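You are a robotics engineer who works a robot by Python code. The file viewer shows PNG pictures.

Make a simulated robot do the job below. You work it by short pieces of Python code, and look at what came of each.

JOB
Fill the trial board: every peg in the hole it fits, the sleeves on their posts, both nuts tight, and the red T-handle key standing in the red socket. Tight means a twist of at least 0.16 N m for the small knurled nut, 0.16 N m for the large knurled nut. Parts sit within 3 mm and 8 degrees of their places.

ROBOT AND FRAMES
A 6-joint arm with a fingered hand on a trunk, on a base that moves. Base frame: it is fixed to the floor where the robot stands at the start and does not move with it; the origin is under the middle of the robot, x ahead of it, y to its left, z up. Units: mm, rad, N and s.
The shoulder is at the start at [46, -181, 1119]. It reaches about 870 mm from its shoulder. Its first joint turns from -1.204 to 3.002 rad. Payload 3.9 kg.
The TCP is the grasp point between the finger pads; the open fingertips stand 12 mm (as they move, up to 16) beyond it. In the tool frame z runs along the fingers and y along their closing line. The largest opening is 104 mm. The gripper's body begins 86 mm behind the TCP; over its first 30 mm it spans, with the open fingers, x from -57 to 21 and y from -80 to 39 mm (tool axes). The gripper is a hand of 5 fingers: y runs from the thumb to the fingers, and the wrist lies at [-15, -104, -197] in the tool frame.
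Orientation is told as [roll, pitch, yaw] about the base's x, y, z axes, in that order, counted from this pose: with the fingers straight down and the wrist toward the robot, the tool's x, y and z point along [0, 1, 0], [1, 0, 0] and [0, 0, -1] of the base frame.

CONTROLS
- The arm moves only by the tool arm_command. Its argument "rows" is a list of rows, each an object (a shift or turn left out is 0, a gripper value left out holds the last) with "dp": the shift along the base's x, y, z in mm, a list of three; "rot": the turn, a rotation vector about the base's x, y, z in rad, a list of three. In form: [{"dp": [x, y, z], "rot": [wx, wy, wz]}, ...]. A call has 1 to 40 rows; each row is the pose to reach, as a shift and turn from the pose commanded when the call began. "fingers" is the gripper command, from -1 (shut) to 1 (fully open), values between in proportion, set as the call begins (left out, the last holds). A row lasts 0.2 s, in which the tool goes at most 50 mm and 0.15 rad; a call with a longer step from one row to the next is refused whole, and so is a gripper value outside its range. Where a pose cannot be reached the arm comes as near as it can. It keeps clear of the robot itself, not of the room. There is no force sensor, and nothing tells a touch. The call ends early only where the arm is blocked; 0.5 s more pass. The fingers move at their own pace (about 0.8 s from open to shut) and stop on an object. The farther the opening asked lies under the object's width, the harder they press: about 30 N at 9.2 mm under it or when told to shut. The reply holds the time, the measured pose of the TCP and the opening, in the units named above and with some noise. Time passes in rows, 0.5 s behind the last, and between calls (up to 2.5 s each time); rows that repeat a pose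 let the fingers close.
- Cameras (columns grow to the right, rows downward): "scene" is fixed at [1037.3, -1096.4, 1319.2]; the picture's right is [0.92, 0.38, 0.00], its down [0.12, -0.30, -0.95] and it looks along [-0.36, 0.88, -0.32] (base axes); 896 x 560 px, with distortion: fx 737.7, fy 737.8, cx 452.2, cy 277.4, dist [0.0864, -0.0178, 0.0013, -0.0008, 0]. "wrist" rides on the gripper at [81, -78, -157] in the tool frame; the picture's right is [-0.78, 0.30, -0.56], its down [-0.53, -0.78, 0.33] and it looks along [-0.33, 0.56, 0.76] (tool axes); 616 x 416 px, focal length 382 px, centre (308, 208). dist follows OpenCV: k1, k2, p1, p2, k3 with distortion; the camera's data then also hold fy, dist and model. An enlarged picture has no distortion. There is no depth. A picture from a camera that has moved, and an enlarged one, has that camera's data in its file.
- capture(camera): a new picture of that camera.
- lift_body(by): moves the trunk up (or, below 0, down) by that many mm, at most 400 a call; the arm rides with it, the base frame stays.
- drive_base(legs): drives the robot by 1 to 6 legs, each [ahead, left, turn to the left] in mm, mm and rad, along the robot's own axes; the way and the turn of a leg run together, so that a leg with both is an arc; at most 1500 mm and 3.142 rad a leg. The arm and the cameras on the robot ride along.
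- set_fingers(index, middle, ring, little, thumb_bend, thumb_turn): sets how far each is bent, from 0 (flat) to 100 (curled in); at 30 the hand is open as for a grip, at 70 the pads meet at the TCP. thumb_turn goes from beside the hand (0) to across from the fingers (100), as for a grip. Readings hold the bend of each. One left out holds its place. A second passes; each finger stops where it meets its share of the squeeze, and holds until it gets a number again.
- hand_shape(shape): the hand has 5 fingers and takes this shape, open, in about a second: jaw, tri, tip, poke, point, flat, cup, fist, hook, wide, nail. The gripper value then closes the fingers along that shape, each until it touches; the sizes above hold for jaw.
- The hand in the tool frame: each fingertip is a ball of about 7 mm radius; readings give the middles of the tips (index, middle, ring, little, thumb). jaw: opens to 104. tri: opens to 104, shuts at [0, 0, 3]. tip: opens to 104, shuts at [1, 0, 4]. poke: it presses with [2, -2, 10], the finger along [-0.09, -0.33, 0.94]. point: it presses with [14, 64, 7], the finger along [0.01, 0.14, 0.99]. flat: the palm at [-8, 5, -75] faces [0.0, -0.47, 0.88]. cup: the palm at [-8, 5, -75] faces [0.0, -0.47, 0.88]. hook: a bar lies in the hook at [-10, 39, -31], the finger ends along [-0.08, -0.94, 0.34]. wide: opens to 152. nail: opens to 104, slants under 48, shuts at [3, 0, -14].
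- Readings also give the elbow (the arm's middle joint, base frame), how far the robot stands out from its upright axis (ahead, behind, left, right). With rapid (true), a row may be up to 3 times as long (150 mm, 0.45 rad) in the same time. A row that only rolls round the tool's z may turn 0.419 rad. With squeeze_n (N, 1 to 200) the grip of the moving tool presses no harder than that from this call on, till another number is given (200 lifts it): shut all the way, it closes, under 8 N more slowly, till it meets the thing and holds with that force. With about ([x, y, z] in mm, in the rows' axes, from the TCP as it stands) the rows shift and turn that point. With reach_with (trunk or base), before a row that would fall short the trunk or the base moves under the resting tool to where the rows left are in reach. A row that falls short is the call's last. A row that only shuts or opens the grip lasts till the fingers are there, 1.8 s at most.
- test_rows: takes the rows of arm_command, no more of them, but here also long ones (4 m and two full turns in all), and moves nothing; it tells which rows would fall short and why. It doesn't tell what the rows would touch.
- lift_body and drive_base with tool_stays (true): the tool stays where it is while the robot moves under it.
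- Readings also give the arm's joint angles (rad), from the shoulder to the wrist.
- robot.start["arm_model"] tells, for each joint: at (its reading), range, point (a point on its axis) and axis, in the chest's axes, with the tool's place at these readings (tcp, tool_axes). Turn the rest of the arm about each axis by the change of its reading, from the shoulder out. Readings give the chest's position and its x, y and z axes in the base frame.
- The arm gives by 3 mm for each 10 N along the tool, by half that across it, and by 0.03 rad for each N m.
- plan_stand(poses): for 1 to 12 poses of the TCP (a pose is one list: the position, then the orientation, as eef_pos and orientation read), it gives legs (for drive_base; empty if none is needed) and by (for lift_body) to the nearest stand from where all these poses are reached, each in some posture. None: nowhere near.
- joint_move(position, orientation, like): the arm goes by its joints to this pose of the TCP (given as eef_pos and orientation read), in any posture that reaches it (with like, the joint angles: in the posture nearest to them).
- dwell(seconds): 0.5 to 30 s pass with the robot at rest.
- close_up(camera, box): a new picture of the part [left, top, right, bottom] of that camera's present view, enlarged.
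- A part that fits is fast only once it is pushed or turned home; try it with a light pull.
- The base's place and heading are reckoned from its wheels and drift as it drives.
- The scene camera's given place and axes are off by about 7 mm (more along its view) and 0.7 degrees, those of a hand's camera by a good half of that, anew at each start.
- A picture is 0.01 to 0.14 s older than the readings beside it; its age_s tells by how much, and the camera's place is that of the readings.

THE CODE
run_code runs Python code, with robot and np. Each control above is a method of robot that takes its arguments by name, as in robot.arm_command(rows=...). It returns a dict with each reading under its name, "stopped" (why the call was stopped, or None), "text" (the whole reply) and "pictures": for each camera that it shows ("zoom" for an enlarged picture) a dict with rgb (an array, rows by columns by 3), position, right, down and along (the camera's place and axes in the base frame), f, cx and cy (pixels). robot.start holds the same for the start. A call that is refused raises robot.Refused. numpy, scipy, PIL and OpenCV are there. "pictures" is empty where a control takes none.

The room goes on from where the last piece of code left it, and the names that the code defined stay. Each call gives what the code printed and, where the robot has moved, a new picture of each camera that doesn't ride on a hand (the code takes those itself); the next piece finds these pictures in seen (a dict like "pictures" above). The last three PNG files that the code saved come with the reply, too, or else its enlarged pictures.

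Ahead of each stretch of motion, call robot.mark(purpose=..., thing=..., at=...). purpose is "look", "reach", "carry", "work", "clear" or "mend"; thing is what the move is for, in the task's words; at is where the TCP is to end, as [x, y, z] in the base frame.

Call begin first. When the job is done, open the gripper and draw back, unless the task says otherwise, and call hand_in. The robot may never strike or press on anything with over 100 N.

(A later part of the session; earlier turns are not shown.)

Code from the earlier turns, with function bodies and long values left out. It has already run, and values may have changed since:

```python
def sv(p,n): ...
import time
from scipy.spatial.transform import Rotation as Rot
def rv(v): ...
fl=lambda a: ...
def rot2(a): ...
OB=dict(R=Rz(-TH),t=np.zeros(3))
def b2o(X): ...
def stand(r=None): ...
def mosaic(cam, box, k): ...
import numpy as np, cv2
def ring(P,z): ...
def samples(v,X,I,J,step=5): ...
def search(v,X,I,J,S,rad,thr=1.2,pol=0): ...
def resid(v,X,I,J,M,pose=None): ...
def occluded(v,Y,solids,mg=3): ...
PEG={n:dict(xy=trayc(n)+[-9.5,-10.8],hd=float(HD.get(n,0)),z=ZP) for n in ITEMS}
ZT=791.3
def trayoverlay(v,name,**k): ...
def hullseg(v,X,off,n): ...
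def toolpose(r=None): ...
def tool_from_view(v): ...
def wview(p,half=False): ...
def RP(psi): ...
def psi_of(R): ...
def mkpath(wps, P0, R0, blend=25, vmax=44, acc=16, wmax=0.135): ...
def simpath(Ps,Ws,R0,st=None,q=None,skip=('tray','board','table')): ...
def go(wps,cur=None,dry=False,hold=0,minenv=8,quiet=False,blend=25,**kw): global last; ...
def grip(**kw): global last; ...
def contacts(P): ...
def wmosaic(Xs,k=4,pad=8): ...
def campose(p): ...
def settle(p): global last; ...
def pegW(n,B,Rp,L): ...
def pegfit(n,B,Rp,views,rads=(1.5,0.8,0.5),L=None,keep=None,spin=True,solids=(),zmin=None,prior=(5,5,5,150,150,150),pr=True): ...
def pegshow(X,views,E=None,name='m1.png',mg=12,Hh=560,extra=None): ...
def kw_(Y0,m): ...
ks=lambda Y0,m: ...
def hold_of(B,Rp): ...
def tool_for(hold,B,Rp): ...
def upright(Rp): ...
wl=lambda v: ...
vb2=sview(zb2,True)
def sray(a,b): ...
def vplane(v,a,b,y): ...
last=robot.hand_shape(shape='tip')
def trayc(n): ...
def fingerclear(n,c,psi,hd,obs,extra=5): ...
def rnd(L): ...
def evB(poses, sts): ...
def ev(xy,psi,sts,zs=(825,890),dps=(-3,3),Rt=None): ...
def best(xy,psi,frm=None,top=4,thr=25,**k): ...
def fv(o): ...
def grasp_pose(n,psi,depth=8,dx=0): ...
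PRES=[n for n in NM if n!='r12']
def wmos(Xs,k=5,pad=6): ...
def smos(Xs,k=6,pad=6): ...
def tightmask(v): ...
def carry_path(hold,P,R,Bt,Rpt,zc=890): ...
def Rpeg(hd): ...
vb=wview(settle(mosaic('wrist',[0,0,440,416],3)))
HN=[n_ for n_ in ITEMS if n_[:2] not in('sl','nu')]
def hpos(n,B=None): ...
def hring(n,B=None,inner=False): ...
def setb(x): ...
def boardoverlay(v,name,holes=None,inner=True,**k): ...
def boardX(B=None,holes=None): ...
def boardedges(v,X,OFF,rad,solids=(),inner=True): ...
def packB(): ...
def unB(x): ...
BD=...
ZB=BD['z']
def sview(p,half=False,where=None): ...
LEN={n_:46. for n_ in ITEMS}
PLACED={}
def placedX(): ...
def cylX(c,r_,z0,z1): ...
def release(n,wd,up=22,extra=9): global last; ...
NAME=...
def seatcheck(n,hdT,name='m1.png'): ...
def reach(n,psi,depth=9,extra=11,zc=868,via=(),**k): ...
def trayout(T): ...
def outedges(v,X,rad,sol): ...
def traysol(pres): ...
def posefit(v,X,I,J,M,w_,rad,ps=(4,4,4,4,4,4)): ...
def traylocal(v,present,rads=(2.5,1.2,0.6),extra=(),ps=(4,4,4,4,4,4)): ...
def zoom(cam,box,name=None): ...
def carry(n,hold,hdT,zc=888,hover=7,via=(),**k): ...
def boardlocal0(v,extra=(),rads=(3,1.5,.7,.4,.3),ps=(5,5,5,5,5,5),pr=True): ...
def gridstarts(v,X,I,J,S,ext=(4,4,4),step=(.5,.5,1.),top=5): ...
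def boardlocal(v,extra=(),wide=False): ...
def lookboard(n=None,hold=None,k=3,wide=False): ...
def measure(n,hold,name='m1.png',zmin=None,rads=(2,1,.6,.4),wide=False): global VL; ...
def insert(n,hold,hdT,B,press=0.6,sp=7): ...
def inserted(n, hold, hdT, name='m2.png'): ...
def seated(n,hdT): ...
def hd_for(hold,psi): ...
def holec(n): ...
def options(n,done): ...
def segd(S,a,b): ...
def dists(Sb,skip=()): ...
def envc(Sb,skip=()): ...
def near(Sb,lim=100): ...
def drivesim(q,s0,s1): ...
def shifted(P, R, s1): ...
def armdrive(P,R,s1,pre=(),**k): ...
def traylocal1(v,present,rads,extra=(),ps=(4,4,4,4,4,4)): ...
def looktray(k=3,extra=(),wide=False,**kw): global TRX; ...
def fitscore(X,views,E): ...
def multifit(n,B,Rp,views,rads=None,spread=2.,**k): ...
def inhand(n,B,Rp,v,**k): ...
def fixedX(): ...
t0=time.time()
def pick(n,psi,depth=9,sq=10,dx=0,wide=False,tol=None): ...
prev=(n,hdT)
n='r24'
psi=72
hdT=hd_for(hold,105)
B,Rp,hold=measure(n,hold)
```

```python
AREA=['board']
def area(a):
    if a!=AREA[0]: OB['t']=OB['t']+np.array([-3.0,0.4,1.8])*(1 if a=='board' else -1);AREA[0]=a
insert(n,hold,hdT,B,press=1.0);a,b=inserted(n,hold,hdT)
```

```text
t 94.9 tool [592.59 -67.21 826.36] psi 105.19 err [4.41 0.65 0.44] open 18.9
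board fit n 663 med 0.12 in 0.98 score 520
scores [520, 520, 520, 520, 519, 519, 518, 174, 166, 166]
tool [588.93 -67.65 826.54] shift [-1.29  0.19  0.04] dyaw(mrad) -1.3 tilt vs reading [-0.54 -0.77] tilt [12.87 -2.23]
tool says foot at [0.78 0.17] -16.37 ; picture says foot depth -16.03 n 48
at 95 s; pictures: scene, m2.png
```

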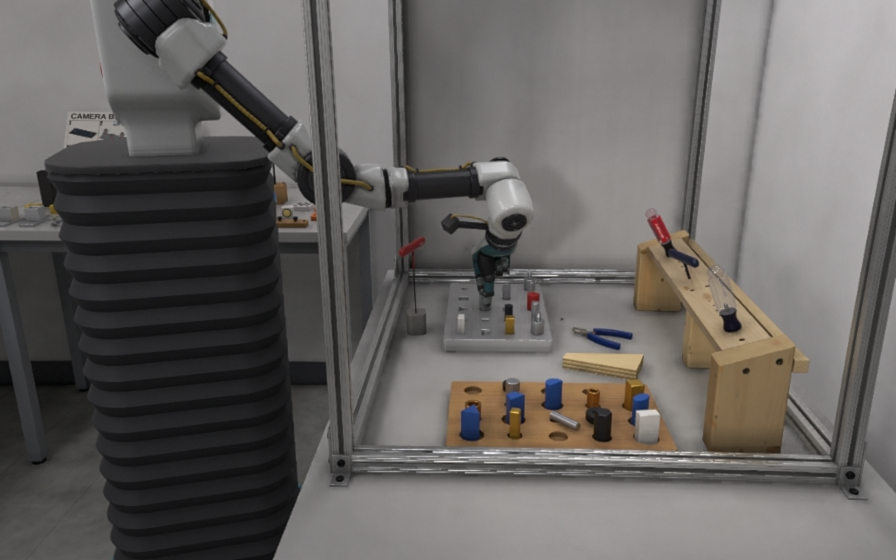

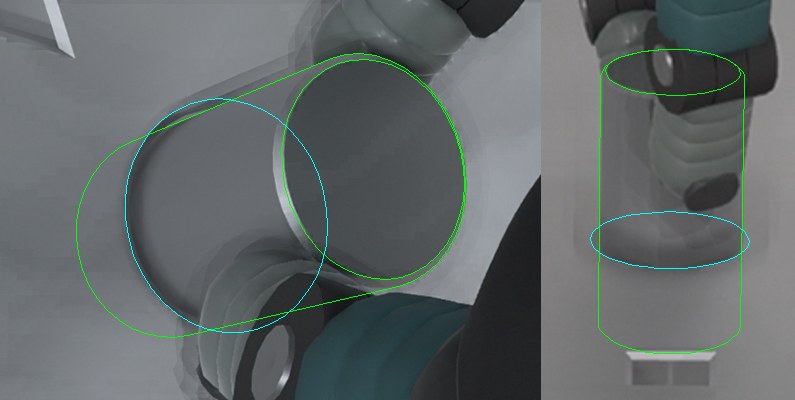

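```python
release(n,24);PLACED[n]=hdT;prev=(n,hdT)
n='r20';psi=30
area('tray');wd=reach(n,psi)
hold=pick(n,psi,sq=11)
hdT=hd_for(hold,110)
area('board');carry(n,hold,hdT,hover=6)
B,Rp,hold=measure(n,hold)
```

```text
t 96.2 open 33.3 [57.0, 94.0, 97.0, 97.0, 58.0, 100.0] [[0.7, 23.9, 4.6], [-9.1, -3.7, -48.3], [0.0, -23.9, 2.7]] None
14 rows {'err': np.float64(0.0), 'env': 46, 'near': {}, 'bellows': 28, 'smin': 59, 'lim': np.float64(0.31), 'q': array([ 0.26,  0.75,  0.  ,  1.18,  1.09, -0.99, -0.64])} every row is in reach
t 99.4 tool [ 627.68 -435.18  849.1 ] psi 29.95 err [-0.94 -0.75 -1.29] open 31.1
tray fit (401, np.float64(0.49), np.float64(0.75)) [190, 190, 189]
tool [ 625.63 -434.26  850.69] shift [-0.53 -0.47  0.32] dyaw(mrad) -2.1 tilt vs reading [ 0.27 -1.36] tilt [-2.35 -1.75]
peg moved by [-0.06  0.04] 0 n 61
t 100.6 tool [ 631.14 -434.73  825.92] psi 30.34 err [ 2.58 -0.33  0.54] open 31.1
tray fit (368, np.float64(0.43), np.float64(0.73)) [180, 179, 144]
tool [ 628.94 -435.07  825.26] shift [-0.48 -0.2  -1.4 ] dyaw(mrad) 0.5 tilt vs reading [-1.19 -1.06] tilt [ 7.1  -3.65]
grasp error in tool axes [ 0.78  0.01 -0.14]
t 102.1 open 18.0 [63.0, 96.0, 98.0, 99.0, 64.0, 100.0] [[-0.6, 15.1, 4.9], [-8.8, -4.8, -51.7], [-0.1, -14.6, 2.5]] None
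hold [ 1.28 -0.86 39.86]
17 rows {'err': np.float64(0.0), 'env': 36, 'near': {'keyh': (36, 11)}, 'bellows': 23, 'smin': 58, 'lim': np.float64(0.15), 'q': array([ 0.48,  0.16,  0.  ,  1.28,  0.81, -1.8 , -1.56])} every row is in reach
t 105.7 tool [ 547.43 -123.88  848.82] psi 109.78 err [1.95 0.41 0.55] open 16.8
board fit n 220 med 0.22 in 0.84 score 120
scores [121, 120, 120, 119, 82, 76, 68, 66, 65, 56]
tool [ 545.8  -124.18  849.89] shift [0.54 0.26 0.83] dyaw(mrad) 3.3 tilt vs reading [-1.33  0.14] tilt [2.16 8.71]
peg scores [127, 126, 126, 79, 73, 66, 62, 61, 32, 20, 7] [128, 127, 127, 127, 127, 127, 127, 127, 126, 125, 94]
peg [ 545.29 -123.46  810.49] axis [-19.18  17.28] hd 80.74 n [122, 39] med [0.12, 0.17] sd [0.02 0.04 0.1  1.3  0.72 1.5 ]
off hole [0.59 1.85] height 8.09 hold [ 0.45  0.5  39.4 ] slip [-0.83  1.36 -0.46]
at 106 s; pictures: scene, m2.png, m1.png
```

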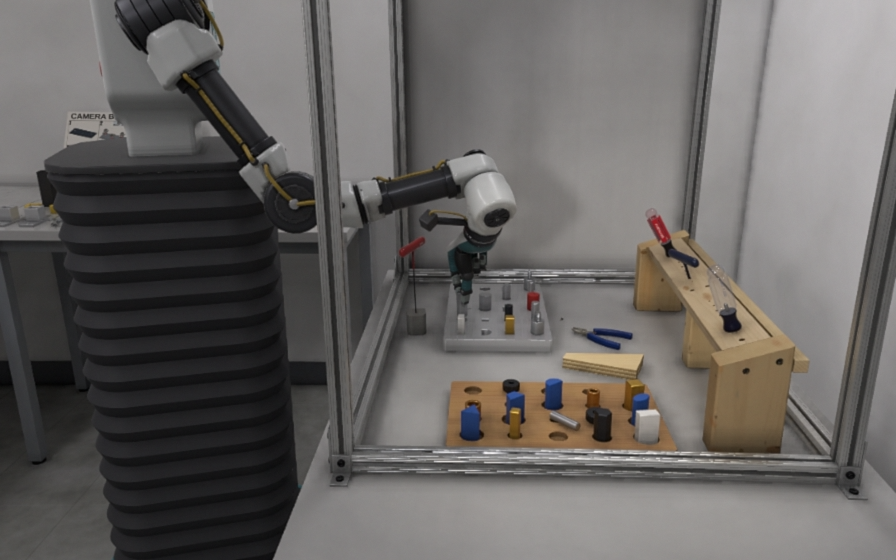

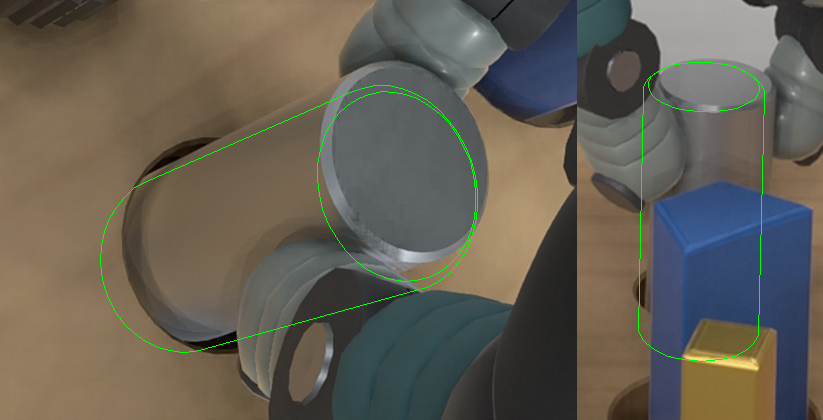

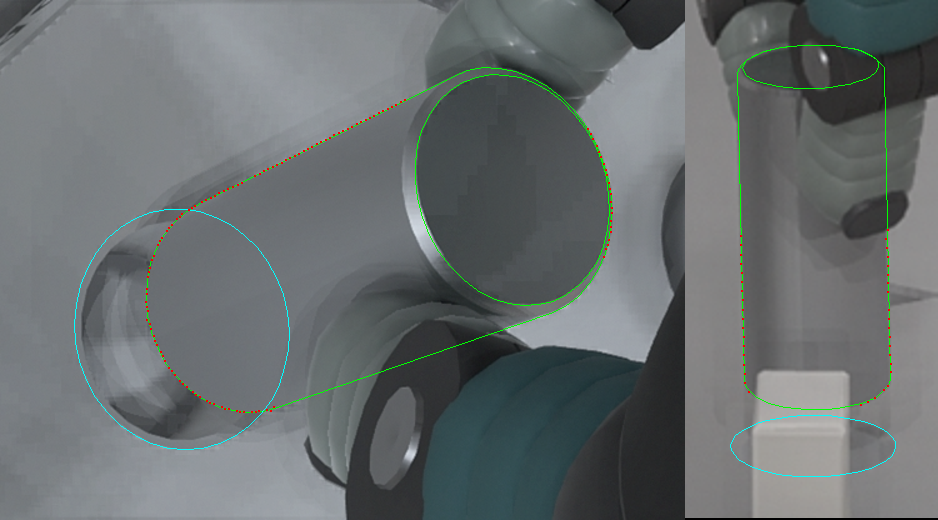

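```python
insert(n,hold,hdT,B,press=1.0);a,b=inserted(n,hold,hdT)
# board outline (top face), from the first wrist and scene pictures
print([vb.onz(a_,b_,ZB).round(2) for a_,b_ in ((100,683),(600,103),(100,810),(800,1125),(850,55),(1050,235),(972,1110))])
print([vb2.onz(a_,b_,ZB).round(2) for a_,b_ in ((97,420),(133,95),(200,84),(550,87),(700,97),(771,425),(200,433),(700,437))])
```

```text
t 107.4 tool [ 548.25 -126.51  825.26] psi 109.97 err [2.28 0.2  0.49] open 17.1
board fit n 161 med 0.28 in 0.81 score 61
scores [62, 62, 61, 58, 56, 55, 55, 47, 44, 27]
tool [ 546.01 -127.19  825.52] shift [ 0.02 -0.29 -0.3 ] dyaw(mrad) -1.8 tilt vs reading [-0.45 -1.39] tilt [-12.18  23.9 ]
tool says foot at [ 0.17 -0.6 ] -16.26 ; picture says foot depth -16.7 n 40
[array([ 515.69, -199.77,  802.4 ]), array([514.91, -10.11, 802.4 ]), array([ 527.65, -217.39,  802.4 ]), array([ 663.57, -215.04,  802.4 ]), array([560.4 ,  83.25, 802.4 ]), array([648.04,  81.17, 802.4 ]), array([ 702.84, -196.94,  802.4 ])]
[array([ 515.02, -207.98,  802.4 ]), array([514.71,  69.27, 802.4 ]), array([536.99,  81.01, 802.4 ]), array([655.27,  79.9 , 802.4 ]), array([705.03,  70.46, 802.4 ]), array([ 702.94, -207.7 ,  802.4 ]), array([ 544.06, -216.54,  802.4 ]), array([ 682.54, -216.51,  802.4 ])]
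at 107 s; pictures: scene, m2.png
```

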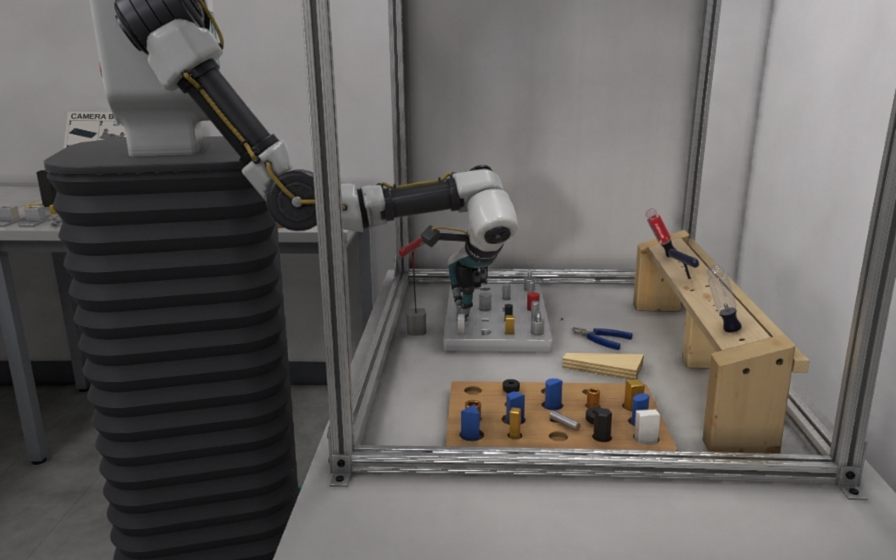

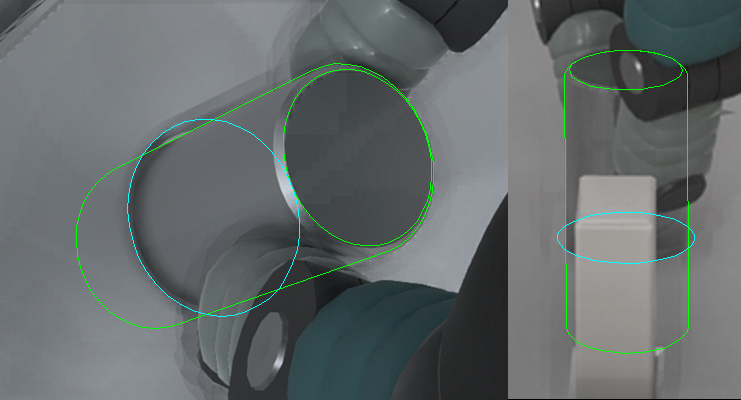

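```python
def boardout(): return ring((np.array([[157.9,-264.3],[157.9,32.3],[-30.2,32.3],[-30.2,-264.3]]))@rot2(BD['th']).T+hpos('r12'),ZB-.2)
def boardlocal0(v,extra=(),rads=(3,1.5,.7,.4,.3),ps=(5,5,5,5,5,5),pr=True):
    pX=placedX();sol=pX+fixedX()+list(extra);X,OFF=boardX(holes=HN)
    for rad in rads:
        I,J,M,w_=boardedges(v,X,{k:a for k,a in OFF.items() if not(k[1] and (rad>.5 or k[0] in PLACED))},rad,sol)
        Xa=X
        for i_,Xp in enumerate(pX):
            if ((Xp-v.C)@v.A[2]).min()<60: continue
            a,b_=hullseg(v,Xp,0,len(Xp));a,b_,S=samples(v,Xp,a,b_,6)
            if not len(a): continue
            Y=Xp[a]+(Xp[b_]-Xp[a])*S[:,None];ok=(Y[:,2]>ZB+3)&~occluded(v,Y,[s_ for k,s_ in enumerate(sol) if k!=i_],4)
            M2,ok2,w2_=search(v,Xp,a,b_,S,max(rad,.8)*v.ppm(Y.mean(0)));ok&=ok2
            I=np.r_[I,a[ok]+len(Xa)];J=np.r_[J,b_[ok]+len(Xa)];M=np.r_[M,M2[ok]];w_=np.r_[w_,w2_[ok]*(1 if rad>.9 else .35)];Xa=np.r_[Xa,Xp]
        k,_,Y,d,M2,w2_=outedges(v,boardout(),max(rad,1.),sol);a=len(Xa)+np.arange(len(Y));Xa=np.r_[Xa,Y-d,Y+d]
        I=np.r_[I,a];J=np.r_[J,a+len(Y)];M=np.r_[M,M2];w_=np.r_[w_,w2_*.25]
        sd=posefit(v,Xa,I,J,M,w_,rad,ps)
    r_=resid(v,Xa,I,J,M);v.E=M;v.sc=(w_*np.exp(-(r_/.5)**2)).sum()
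    if pr: print('board fit n',len(r_),'med',np.median(np.abs(r_)).round(2),'in',(np.abs(r_)<1).mean().round(2),'score',round(v.sc))
release(n,20);PLACED[n]=hdT;prev=(n,hdT)
n='sq12';psi=PEG[n]['hd']
area('tray');wd=reach(n,psi)
hold=pick(n,psi,sq=9,tol=1.3)
hdT=90+BD['th']
area('board');carry(n,hold,hdT,hover=6)
B,Rp,hold=measure(n,hold)
```

```text
t 108.7 open 30.2 [58.0, 95.0, 97.0, 99.0, 59.0, 100.0] [[-0.1, 21.8, 4.5], [-8.1, -4.4, -49.8], [-1.5, -22.4, 2.5]] None
20 rows {'err': np.float64(0.0), 'env': 45, 'near': {}, 'bellows': 26, 'smin': 68, 'lim': np.float64(0.18), 'q': array([ 0.17,  0.74,  0.  ,  1.18,  0.5 , -0.84,  0.39])} every row is in reach
t 113.2 tool [ 626.65 -521.91  849.36] psi -16.53 err [-1.2  -1.56 -1.03] open 24.2
tray fit (915, np.float64(0.37), np.float64(0.81)) [574, 573, 571]
tool [ 624.56 -520.29  851.27] shift [-2.83  1.23  1.86] dyaw(mrad) 1.0 tilt vs reading [-0.96  3.26] tilt [-4.6   2.85]
peg moved by [-0.17  0.29] -0.06 n 72
t 114.4 tool [ 626.7  -517.93  827.32] psi -16.41 err [-0.99  2.14  1.94] open 24.2
tray fit (877, np.float64(0.38), np.float64(0.8)) [541, 541, 536]
tool [ 628.32 -519.54  825.52] shift [ 0.39 -0.8  -0.67] dyaw(mrad) -0.2 tilt vs reading [-1.18  1.58] tilt [-4.31  2.75]
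grasp error in tool axes [-0.69 -0.45  0.14]
t 115.9 open 10.8 [68.0, 96.0, 99.0, 100.0, 65.0, 100.0] [[1.0, 9.9, 3.9], [-7.7, -3.7, -52.6], [0.2, -11.7, 1.7]] None
hold [-0.51 -0.55 40.14]
20 rows {'err': np.float64(0.0), 'env': 52, 'near': {}, 'bellows': 29, 'smin': 66, 'lim': np.float64(0.36), 'q': array([ 0.52,  0.18,  0.  ,  1.21,  0.79, -1.59, -1.31])} every row is in reach
t 120.2 tool [ 589.96 -126.42  848.46] psi 90.15 err [ 2.65 -1.62 -0.08] open 9.0
board fit n 966 med 0.24 in 0.84 score 525
scores [530, 526, 526, 525, 524, 519, 518, 491, 259, 213]
tool [ 590.3  -126.53  847.82] shift [ 3.27 -0.53 -0.88] dyaw(mrad) 1.2 tilt vs reading [-2.59 -2.08] tilt [-1.31  1.43]
peg scores [90, 90, 89, 88, 87, 65, 60, 59, 56, 54, 51] [93, 91, 91, 90, 90, 90, 90, 90, 90, 89, 55]
peg [ 590.7  -126.5   807.95] axis [ 6.62 -4.16] hd 90.97 n [103, 45] med [0.28, 0.5] sd [0.03 0.03 0.07 0.94 0.8  3.12]
off hole [ 3. -1.] height 5.55 hold [-0.54 -0.13 39.86] slip [-0.03  0.42 -0.27]
at 120 s; pictures: scene, m2.png, m1.png
```

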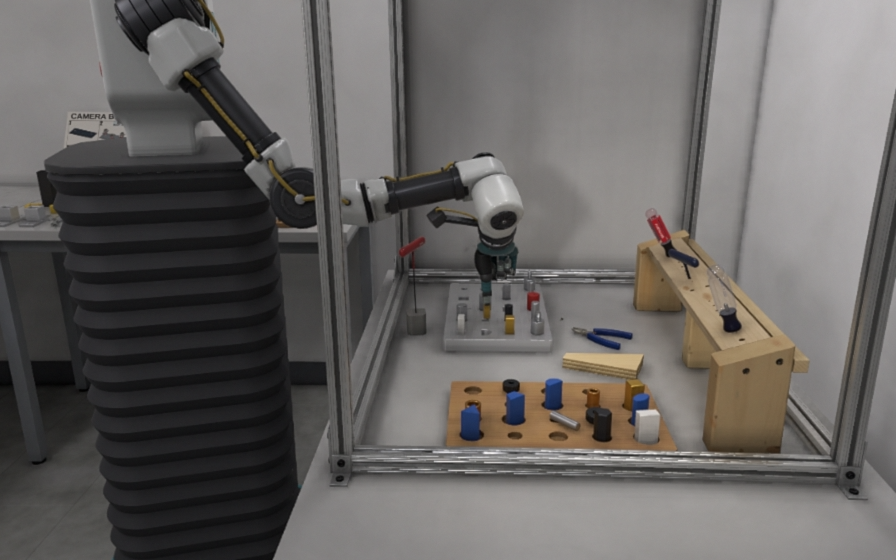

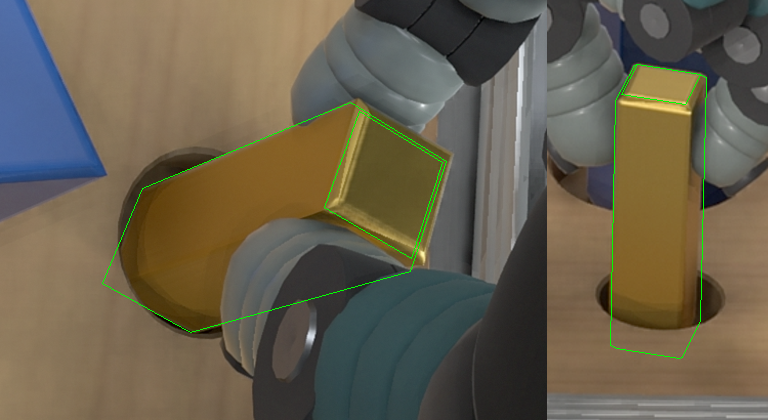

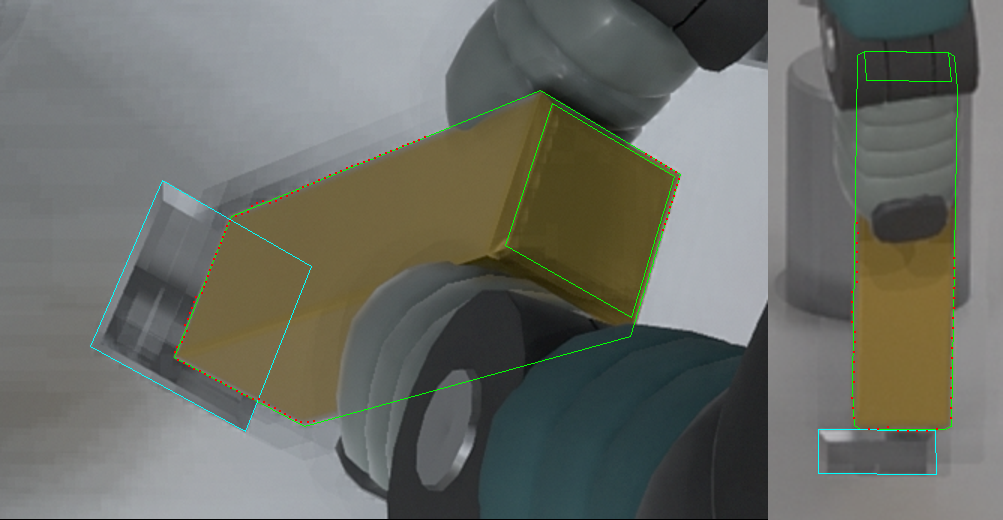

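```python
def area(a):
    if a!=AREA[0]: OB['t']=OB['t']+np.array([-1.5,0.2,1.0])*(1 if a=='board' else -1);AREA[0]=a
insert(n,hold,hdT,B,press=1.0);a,b=inserted(n,hold,hdT)
print(stand(),ev(PEG['tri']['xy'],-44,[stand()]),[ev(hpos('tri'),p,[stand()],zs=(z,),dps=(0,)) for p in (115,120,125) for z in (825,850,890)])
sc_,q=evB([(np.r_[hpos('tri'),826],RP(120)),(np.r_[hpos('tri'),885],RP(120))],[stand()]*2);print(q)
best(hpos('tri'),120)
```

```text
t 121.8 tool [ 589.39 -124.4   824.97] psi 89.01 err [ 2.34  0.94 -0.29] open 9.4
board fit n 963 med 0.23 in 0.8 score 522
scores [526, 524, 523, 522, 522, 516, 513, 502, 218, 200]
tool [ 586.99 -124.86  825.9 ] shift [-0.14  0.48 -0.28] dyaw(mrad) -0.7 tilt vs reading [-2.69 -2.02] tilt [ 7.69 -6.11]
tool says foot at [0.04 0.36] -16.37 ; picture says foot depth -16.1 n 32
[ 40.23 -52.55  15.06] [46.68] [array([20.31]), array([19.16]), array([19.83]), array([24.79]), array([23.]), array([13.19]), array([29.78]), array([27.18]), array([4.87])]
[[ 0.6   0.02  0.    1.03  0.65 -1.78 -1.76]
 [ 0.58  0.03  0.    1.25  0.69 -1.94 -1.62]]
psi 120 here [8.] [([105, 10, 30], 30), ([45, 40, 30], 31), ([45, 10, 30], 28), ([75, 10, 30], 27)]
at 122 s; pictures: scene, m2.png
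```

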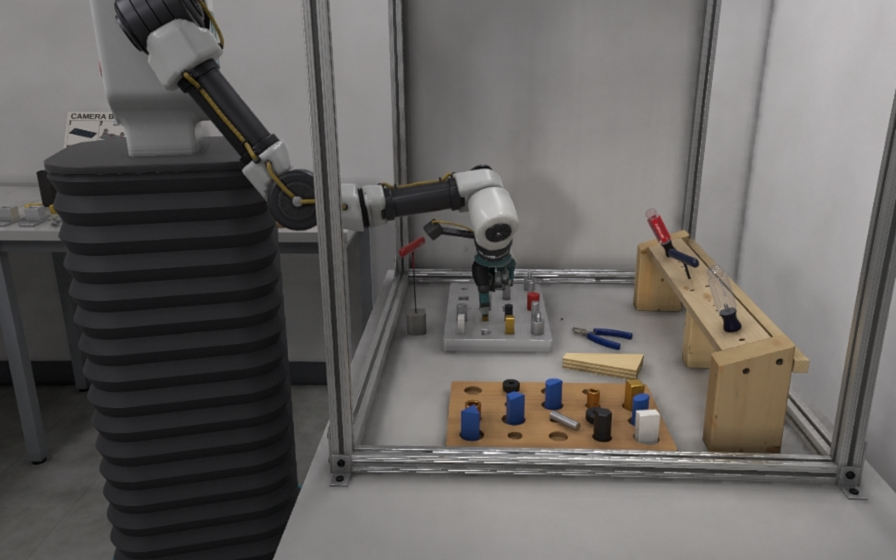

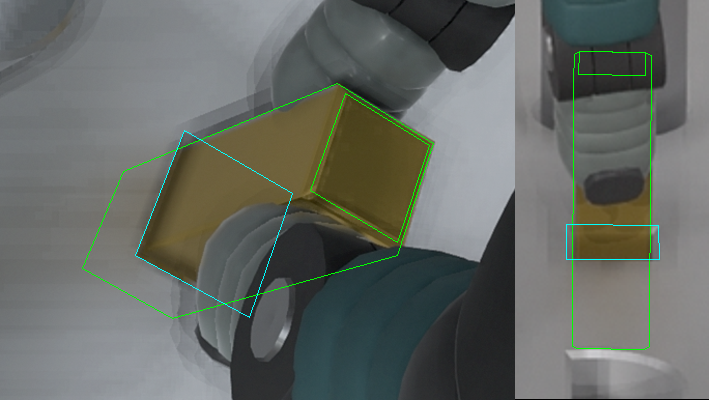

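```python
release(n,12);PLACED[n]=hdT;prev=(n,hdT)
n='tri';psi=PEG[n]['hd']-120
area('tray');wd=reach(n,psi)
for m in ('hexS','r24','r20','sq12'): seated(m,PLACED[m])
hold=pick(n,psi,sq=7,tol=0.6)
```

```text
t 123.1 open 21.4 [62.0, 96.0, 98.0, 99.0, 62.0, 100.0] [[0.1, 17.0, 3.4], [-7.5, -3.6, -51.7], [0.4, -17.9, 3.4]] None
21 rows {'err': np.float64(0.0), 'env': 45, 'near': {}, 'bellows': 27, 'smin': 81, 'lim': np.float64(0.4), 'q': array([-0.02,  0.73,  0.  ,  1.4 ,  0.16, -1.07,  1.11])} every row is in reach
t 127.9 tool [ 572.24 -522.27  850.29] psi -44.47 err [-0.27  0.25 -0.09] open 35.6
hexS top above board 29.91
r24 top above board 30.04
r20 top above board 34.36
sq12 top above board 29.97
tray fit (707, np.float64(0.38), np.float64(0.76)) [415, 413, 408]
tool [ 571.09 -521.56  850.6 ] shift [-1.43  0.49 -0.21] dyaw(mrad) 0.5 tilt vs reading [0.13 1.1 ] tilt [-3.01 -2.69]
peg moved by [ 0.05 -0.14] -1.24 n 53
t 129.0 tool [ 571.69 -522.55  824.58] psi -44.44 err [-0.84  0.14 -0.81] open 35.6
tray fit (669, np.float64(0.39), np.float64(0.75)) [379, 369, 361]
tool [ 572.01 -522.93  826.43] shift [-0.72  1.01  1.72] dyaw(mrad) -0.1 tilt vs reading [-0.47  2.66] tilt [-3.25 -0.72]
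grasp error in tool axes [0.54 0.2  1.04]
t 130.3 open 20.4 [64.0, 94.0, 97.0, 97.0, 61.0, 100.0] [[0.6, 13.8, 4.9], [-8.7, -3.0, -48.5], [0.1, -17.8, 2.8]] None
hold [ 0.87 -4.44 41.04]
at 130 s; pictures: scene, m3.png, m2.png
```

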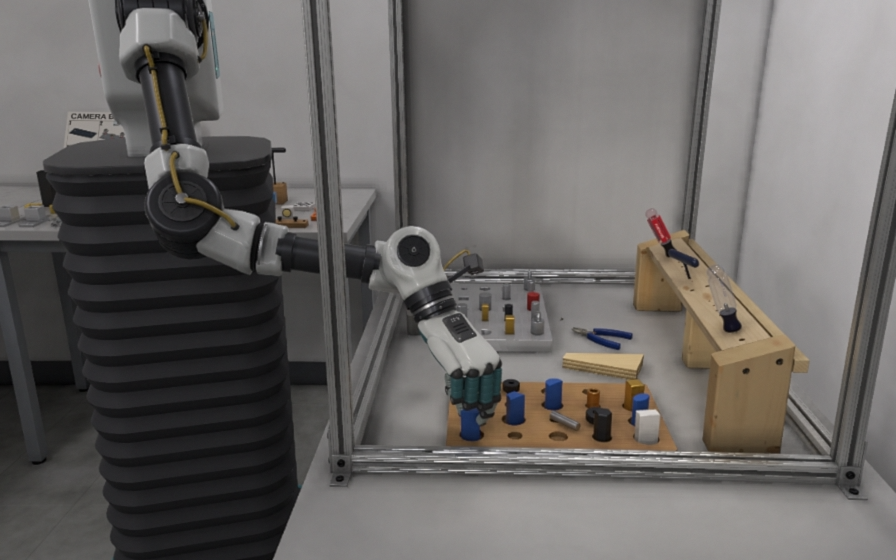

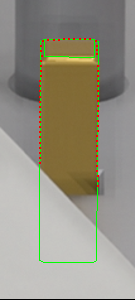

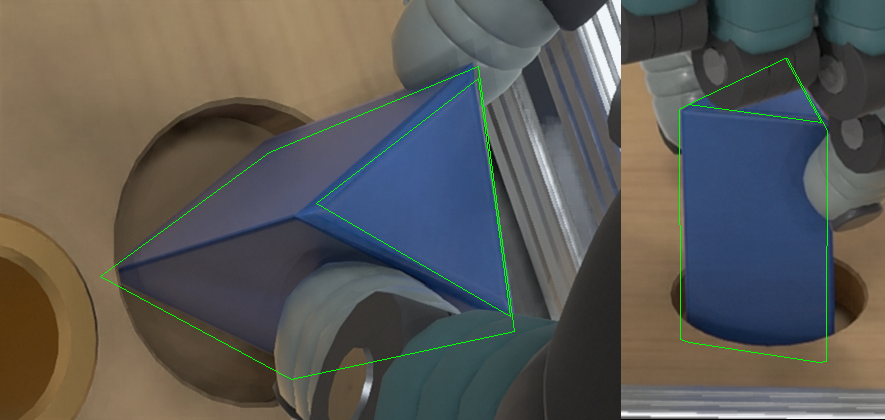

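```python
def liftcheck(n,hold,up=22):
    robot.mark(purpose='carry',thing=NAME[n],at=fl(b2o(np.r_[holec(n),826])))
    P,R=toolpose();go([(P+[0,0,up],R,12)],quiet=True);print(last['fingertips'][0],last['fingertips'][4])
    P,R=toolpose();Xn=pegW(n,P+R@hold[0],R@hold[1],LEN[n]);v=looktray(extra=[Xn]);P,R=toolpose()
    B,Rp,X,E,VV=inhand(n,P+R@hold[0],R@hold[1],v,solids=traysol(PRES));pegshow(X,VV,E,Hh=480,mg=8);h=hold_of(B,Rp)
    print(h[0],'at grip',h[0]+h[1][:,2]*(h[0][2]-3),'turned',Rot.from_matrix(h[1]@hold[1].T).as_rotvec()*57.3);return h
hold=liftcheck(n,hold)
```

```text
t 131.4 tool [ 571.04 -521.89  849.1 ] psi -44.45 err [-0.78  1.23  0.35] open 0.1
[1.9, 4.5, 4.7] [0.2, -7.8, 2.8]
tray fit (664, np.float64(0.37), np.float64(0.76)) [387, 380, 377]
tool [ 570.93 -522.9   847.36] shift [ 0.49 -1.19 -1.64] dyaw(mrad) -2.7 tilt vs reading [1.05 1.85] tilt [-3.39 -1.56]
peg scores [12, 7, 6, 4, 4, 4, 4, 4, 4, 4, 3] [13, 13, 12, 12, 12, 12, 11, 11, 11, 9, 9]
peg [ 568.57 -520.11  806.19] axis [ 36.51 150.55] hd 90.55 n [17, 18] med [0.52, 0.27] sd [ 0.1   0.17  0.26 29.96  4.42 11.15]
[ 0.45 -3.67 41.16] at grip [ 5.41 -6.68  3.44] turned [ -3.52  -8.07 -15.03]
at 131 s; pictures: scene, m1.png
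```

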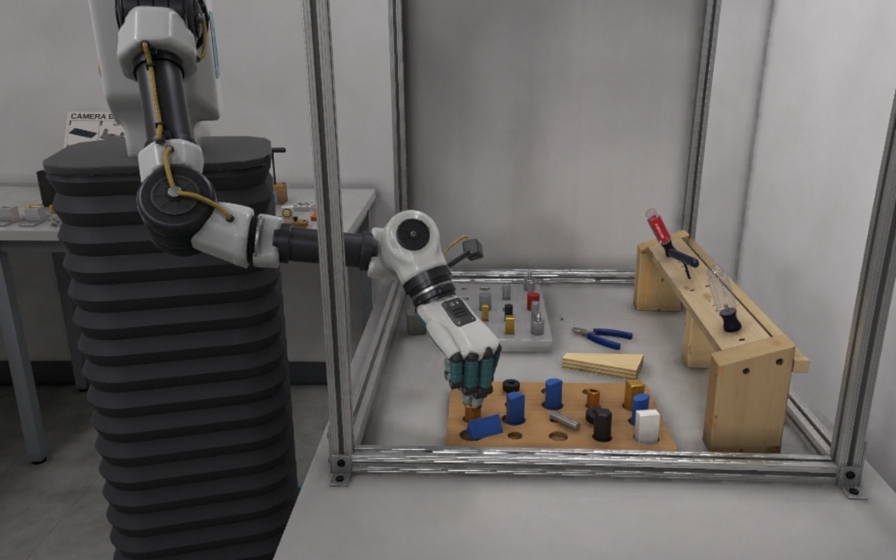

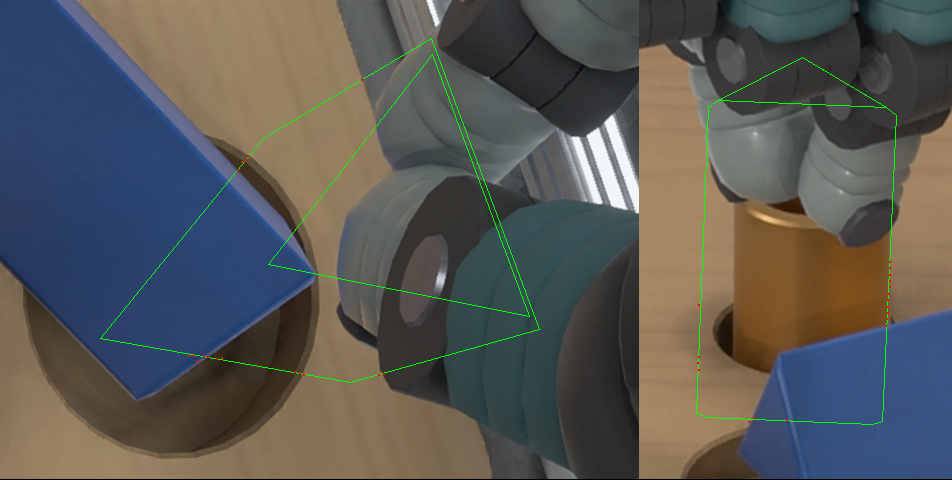

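```python
v=looktray();trayoverlay(v,'m1.png',k=.8)
sT3=sview(mosaic('scene',[440,375,590,455],6));sv(sT3.p,'m2.png')
```

```text
tray fit (677, np.float64(0.37), np.float64(0.77)) [401, 401, 391]
tool [ 570.9  -522.94  847.36] shift [-0.03 -0.04  0.01] dyaw(mrad) 0.3 tilt vs reading [1.43 1.68] tilt [-3.22 -1.18]
at 131 s; pictures: m1.png, m2.png
```

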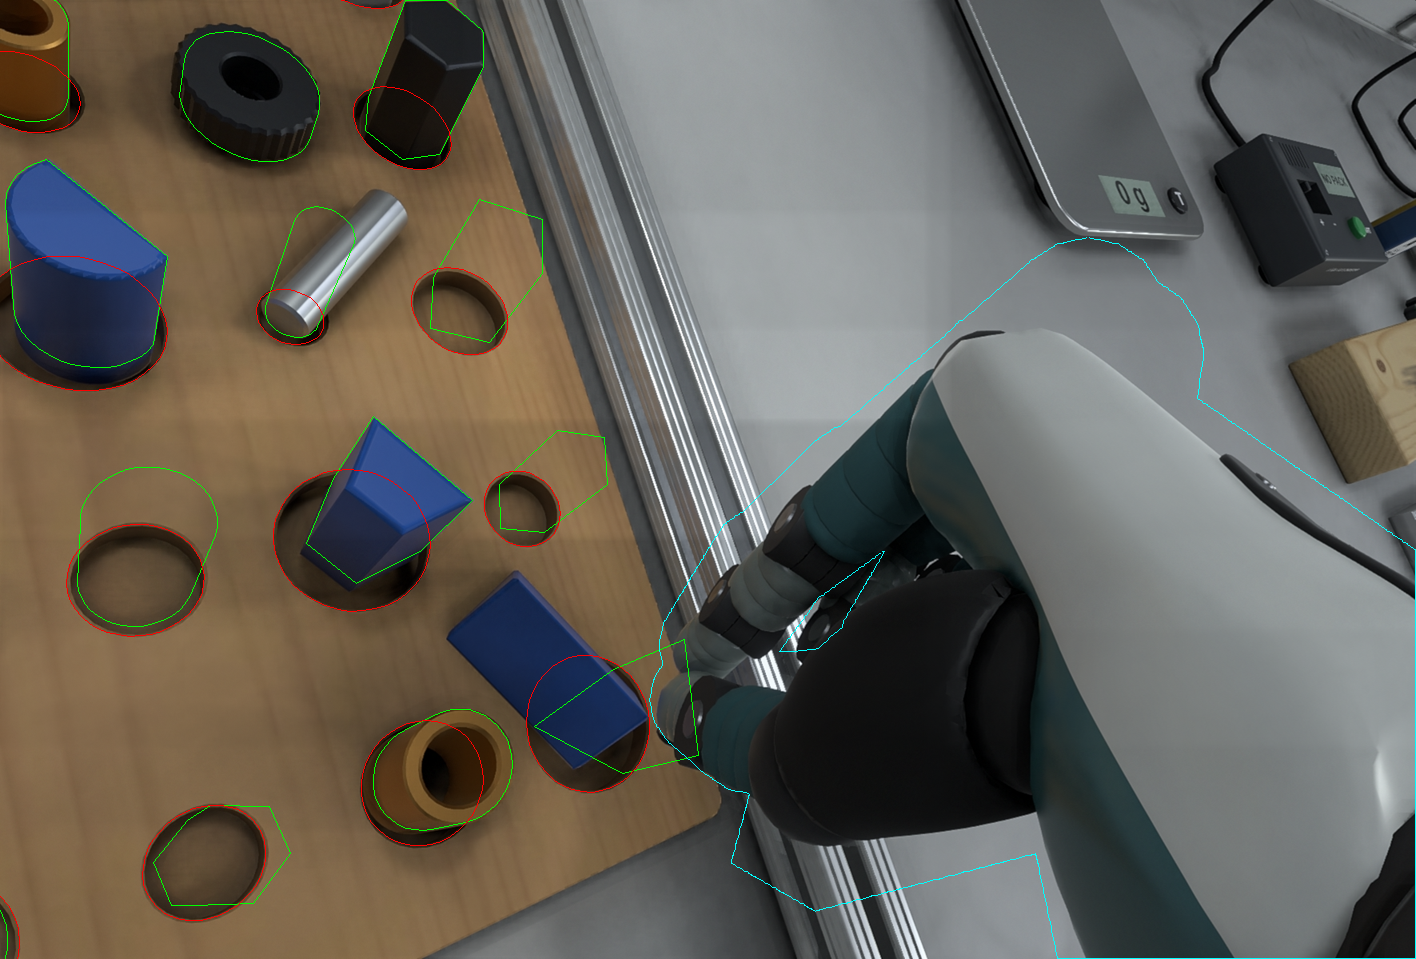

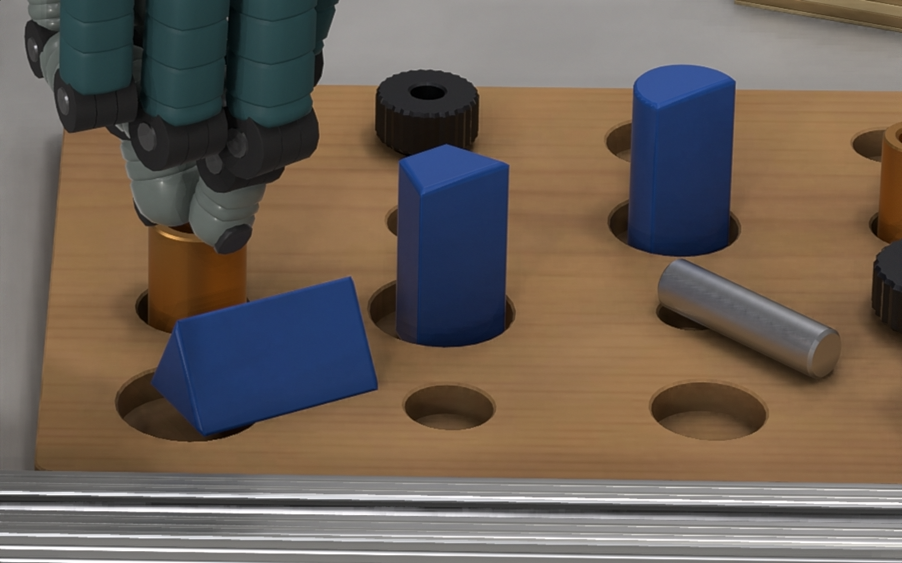

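```python
t0=time.time()
def RPR(psi,roll): return RP(psi)@rv(np.array([0,1.,0])*np.radians(roll))
print('roll +20 puts the wrist toward tool x =',(RP(0).T@RPR(0,20)@np.array([0,0,-100.]))[0])
def umaxf(h,vb):
    h=np.radians(abs(h));m=365-30-(105*abs(np.cos(h))+102*np.sin(h)+50)
    return min(m,140 if vb<60 else 105)
S2=np.unique(np.array([(round(min(ub,umaxf(h,vb))),vb,h) for h in range(0,91,10) for ub in (140,110,80,50,20) for vb in range(-420,221,40)]),axis=0)
def tops(xy,psi,roll,frm,zs=(825,885),top=3):
    sc_=ev(xy,psi,S2,zs=zs,dps=(-2,2),Rt=RPR(psi,roll));d=np.maximum(np.linalg.norm(S2[:,:2]-frm[:2],axis=1)/250,np.abs(S2[:,2]-frm[2])/35)
    o=np.argsort(d*.5+np.maximum(25-sc_,0)/6)[:top];return sc_,[(S2[i].tolist(),round(sc_[i])) for i in o]
cur=stand();SCO={}
for m,pa,pb in (('trap',125.6,0),('D',127,0),('whiteL',9.5,90),('whiteL',-80.5,0)):
    for roll in (0,-15,-30,15):
        a,ta=tops(PEG[m]['xy'],pa,roll,cur);b,tb=tops(hpos(m),pb,roll,cur);SCO[m,pa,roll]=(a,b)
        k=np.minimum(a,b).argmax();print(m,pa,roll,'pick',ta,'place',tb,'both',S2[k],round(min(a[k],b[k])))
print(time.time()-t0)
```

```text
roll +20 puts the wrist toward tool x = -34.20201433256687
trap 125.6 0 pick [([139, -420, 40], -1), ([110, -420, 50], -1), ([110, -420, 40], -3)] place [([20, 180, 10], 28), ([50, 220, 10], 27), ([20, 220, 0], 28)] both [ 110 -100   40] -18
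trap 125.6 -15 pick [([110, -420, 40], 32), ([139, -420, 40], 24), ([80, -420, 40], 21)] place [([50, 140, 20], 29), ([20, 140, 20], 32), ([80, 140, 20], 26)] both [  80 -340   40] -5
trap 125.6 -30 pick [([50, -380, 40], 25), ([140, -380, 30], 26), ([50, -420, 40], 28)] place [([50, 100, 30], 26), ([20, 100, 30], 31), ([20, 60, 40], 32)] both [  50 -260   40] -28
trap 125.6 15 pick [([110, -180, 50], -3), ([110, -140, 50], -8), ([50, -260, 60], -9)] place [([20, 180, 0], 27), ([50, 220, 0], 25), ([20, 220, 0], 27)] both [ 139 -100   40] -17
D 127 0 pick [([110, -220, 50], 0), ([110, -180, 50], -1), ([140, -260, 20], -2)] place [([20, 100, 0], 13), ([105, 100, 0], 13), ([50, 140, 0], 13)] both [ 110 -180   40] -17
D 127 -15 pick [([139, -100, 40], -1), ([140, -220, 10], -2), ([140, -100, 30], -3)] place [([50, 180, 0], -5), ([20, 180, 0], -5), ([50, 220, 0], -5)] both [ 110 -140   40] -28
D 127 -30 pick [([139, -420, 40], 15), ([110, -420, 40], 13), ([50, -420, 50], 7)] place [([50, 220, 0], -21), ([80, 220, 0], -21), ([20, 220, 0], -22)] both [  80 -420   40] -38
D 127 15 pick [([139, -260, 40], 2), ([139, -260, 50], 2), ([110, -300, 60], 3)] place [([20, 100, 0], 25), ([20, 140, 0], 28), ([50, 180, 0], 28)] both [ 110 -300   60] -2
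whiteL 9.5 0 pick [([140, -140, 20], 9), ([140, -220, 10], 7), ([140, -180, 10], 6)] place [([50, 20, 20], 30), ([50, -60, 30], 29), ([50, -100, 30], 30)] both [ 110 -180   20] 0
whiteL 9.5 -15 pick [([140, -100, 20], 20), ([140, -140, 10], 20), ([140, -140, 20], 20)] place [([20, -60, 20], 20), ([20, 20, 10], 20), ([20, 20, 20], 20)] both [  80 -100   40] -1
whiteL 9.5 -30 pick [([140, -60, 20], 23), ([140, -60, 30], 23), ([110, -100, 30], 23)] place [([80, 20, 30], 8), ([20, 20, 30], 8), ([20, -20, 30], 8)] both [  50 -260   30] 4
whiteL 9.5 15 pick [([139, -420, 40], 6), ([110, -420, 50], 4), ([110, -420, 40], 2)] place [([110, 20, 20], 27), ([110, -100, 30], 27), ([80, 20, 30], 28)] both [ 139 -140   40] -19
whiteL -80.5 0 pick [([140, -100, 30], -23), ([140, -140, 30], -23), ([140, -180, 30], -23)] place [([20, -100, 20], 1), ([20, -140, 30], 1), ([20, -180, 30], 1)] both [  50 -300   60] -23
whiteL -80.5 -15 pick [([139, -180, 50], -32), ([139, -260, 50], -32), ([139, -300, 50], -32)] place [([20, -60, 20], -32), ([50, -60, 20], -32), ([20, -20, 20], -32)] both [ 110 -340   70] -32
whiteL -80.5 -30 pick [([140, -420, 80], -48), ([50, -20, 10], -99), ([50, -60, 10], -99)] place [([105, 180, 60], -32), ([50, 180, 60], -32), ([80, 100, 70], -32)] both [  20 -420    0] -99
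whiteL -80.5 15 pick [([140, -60, 30], 20), ([140, -100, 30], 20), ([110, -140, 30], 20)] place [([50, 100, 30], 39), ([20, 100, 30], 39), ([80, 100, 30], 35)] both [  80 -100   50] 3
19.772202730178833
at 131 s; pictures: none, as the robot has not moved
```

```python
import inspect, types, time
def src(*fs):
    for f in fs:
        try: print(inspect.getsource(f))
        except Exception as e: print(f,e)
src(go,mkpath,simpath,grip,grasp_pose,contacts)
```

```text
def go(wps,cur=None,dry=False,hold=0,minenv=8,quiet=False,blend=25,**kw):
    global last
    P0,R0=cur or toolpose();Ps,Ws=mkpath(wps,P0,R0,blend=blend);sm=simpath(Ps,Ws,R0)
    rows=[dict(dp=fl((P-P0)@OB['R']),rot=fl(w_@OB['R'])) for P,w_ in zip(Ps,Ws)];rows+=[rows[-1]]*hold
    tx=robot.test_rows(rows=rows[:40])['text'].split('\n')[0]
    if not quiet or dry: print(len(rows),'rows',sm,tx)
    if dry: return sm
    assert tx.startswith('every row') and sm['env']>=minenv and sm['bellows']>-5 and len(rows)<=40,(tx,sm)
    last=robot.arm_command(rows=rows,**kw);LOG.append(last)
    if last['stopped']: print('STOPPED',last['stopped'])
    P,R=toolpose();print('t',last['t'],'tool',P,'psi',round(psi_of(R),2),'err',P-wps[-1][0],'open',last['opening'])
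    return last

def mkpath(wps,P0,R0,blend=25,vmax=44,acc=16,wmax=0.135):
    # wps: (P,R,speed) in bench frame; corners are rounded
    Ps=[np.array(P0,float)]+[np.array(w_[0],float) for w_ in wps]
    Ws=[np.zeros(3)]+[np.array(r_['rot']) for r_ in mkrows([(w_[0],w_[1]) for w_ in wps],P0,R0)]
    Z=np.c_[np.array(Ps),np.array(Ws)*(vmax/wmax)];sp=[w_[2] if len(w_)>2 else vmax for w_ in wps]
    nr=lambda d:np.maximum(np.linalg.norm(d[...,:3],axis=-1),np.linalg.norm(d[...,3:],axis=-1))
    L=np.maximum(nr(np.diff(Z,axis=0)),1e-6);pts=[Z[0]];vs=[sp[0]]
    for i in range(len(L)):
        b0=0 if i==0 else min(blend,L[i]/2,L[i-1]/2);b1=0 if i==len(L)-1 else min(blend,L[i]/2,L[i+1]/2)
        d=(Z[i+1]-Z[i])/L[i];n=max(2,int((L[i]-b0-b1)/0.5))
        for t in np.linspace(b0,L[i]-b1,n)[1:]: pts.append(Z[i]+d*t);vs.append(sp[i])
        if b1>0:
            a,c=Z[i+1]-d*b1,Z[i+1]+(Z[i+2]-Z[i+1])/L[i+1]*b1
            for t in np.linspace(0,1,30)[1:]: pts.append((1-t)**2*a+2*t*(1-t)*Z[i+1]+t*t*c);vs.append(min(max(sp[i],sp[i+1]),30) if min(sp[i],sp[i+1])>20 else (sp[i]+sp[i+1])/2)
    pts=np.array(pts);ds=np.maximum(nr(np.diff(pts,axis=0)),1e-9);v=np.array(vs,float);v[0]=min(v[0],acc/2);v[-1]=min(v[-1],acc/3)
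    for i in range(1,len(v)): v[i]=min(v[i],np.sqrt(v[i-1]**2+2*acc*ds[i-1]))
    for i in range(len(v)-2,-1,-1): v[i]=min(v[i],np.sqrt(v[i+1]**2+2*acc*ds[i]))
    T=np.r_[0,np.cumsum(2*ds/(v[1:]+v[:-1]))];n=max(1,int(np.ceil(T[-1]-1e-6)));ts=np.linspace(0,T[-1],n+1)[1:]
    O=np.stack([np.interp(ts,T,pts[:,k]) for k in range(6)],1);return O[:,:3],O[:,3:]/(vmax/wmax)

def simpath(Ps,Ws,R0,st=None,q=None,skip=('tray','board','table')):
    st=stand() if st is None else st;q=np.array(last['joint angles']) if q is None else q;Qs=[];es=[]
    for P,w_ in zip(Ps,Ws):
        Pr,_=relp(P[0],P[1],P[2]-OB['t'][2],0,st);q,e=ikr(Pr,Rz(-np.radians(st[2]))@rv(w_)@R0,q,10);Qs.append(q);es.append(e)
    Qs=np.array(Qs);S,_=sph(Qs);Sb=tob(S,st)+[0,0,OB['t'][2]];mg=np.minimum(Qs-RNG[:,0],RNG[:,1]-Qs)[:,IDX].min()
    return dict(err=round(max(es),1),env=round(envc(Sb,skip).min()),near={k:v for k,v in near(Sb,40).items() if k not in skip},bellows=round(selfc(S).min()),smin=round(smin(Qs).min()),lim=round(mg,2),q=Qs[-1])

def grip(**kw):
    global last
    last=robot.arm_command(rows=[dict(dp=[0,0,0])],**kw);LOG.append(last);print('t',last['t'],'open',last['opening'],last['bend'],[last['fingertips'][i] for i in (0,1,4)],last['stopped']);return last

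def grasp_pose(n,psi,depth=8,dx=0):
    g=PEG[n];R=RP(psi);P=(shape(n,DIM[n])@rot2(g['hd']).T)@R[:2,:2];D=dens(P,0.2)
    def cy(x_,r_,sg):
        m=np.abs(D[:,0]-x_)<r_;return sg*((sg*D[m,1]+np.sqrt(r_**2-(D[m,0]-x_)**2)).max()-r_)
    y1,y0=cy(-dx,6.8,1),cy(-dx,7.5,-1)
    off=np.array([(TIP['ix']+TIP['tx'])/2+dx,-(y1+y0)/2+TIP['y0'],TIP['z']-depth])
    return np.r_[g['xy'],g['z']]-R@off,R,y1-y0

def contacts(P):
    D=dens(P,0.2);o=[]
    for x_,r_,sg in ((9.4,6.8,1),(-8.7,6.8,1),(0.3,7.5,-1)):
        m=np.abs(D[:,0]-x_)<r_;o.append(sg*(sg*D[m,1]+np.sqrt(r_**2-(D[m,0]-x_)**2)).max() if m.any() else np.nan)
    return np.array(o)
at 131 s; pictures: none, as the robot has not moved
```

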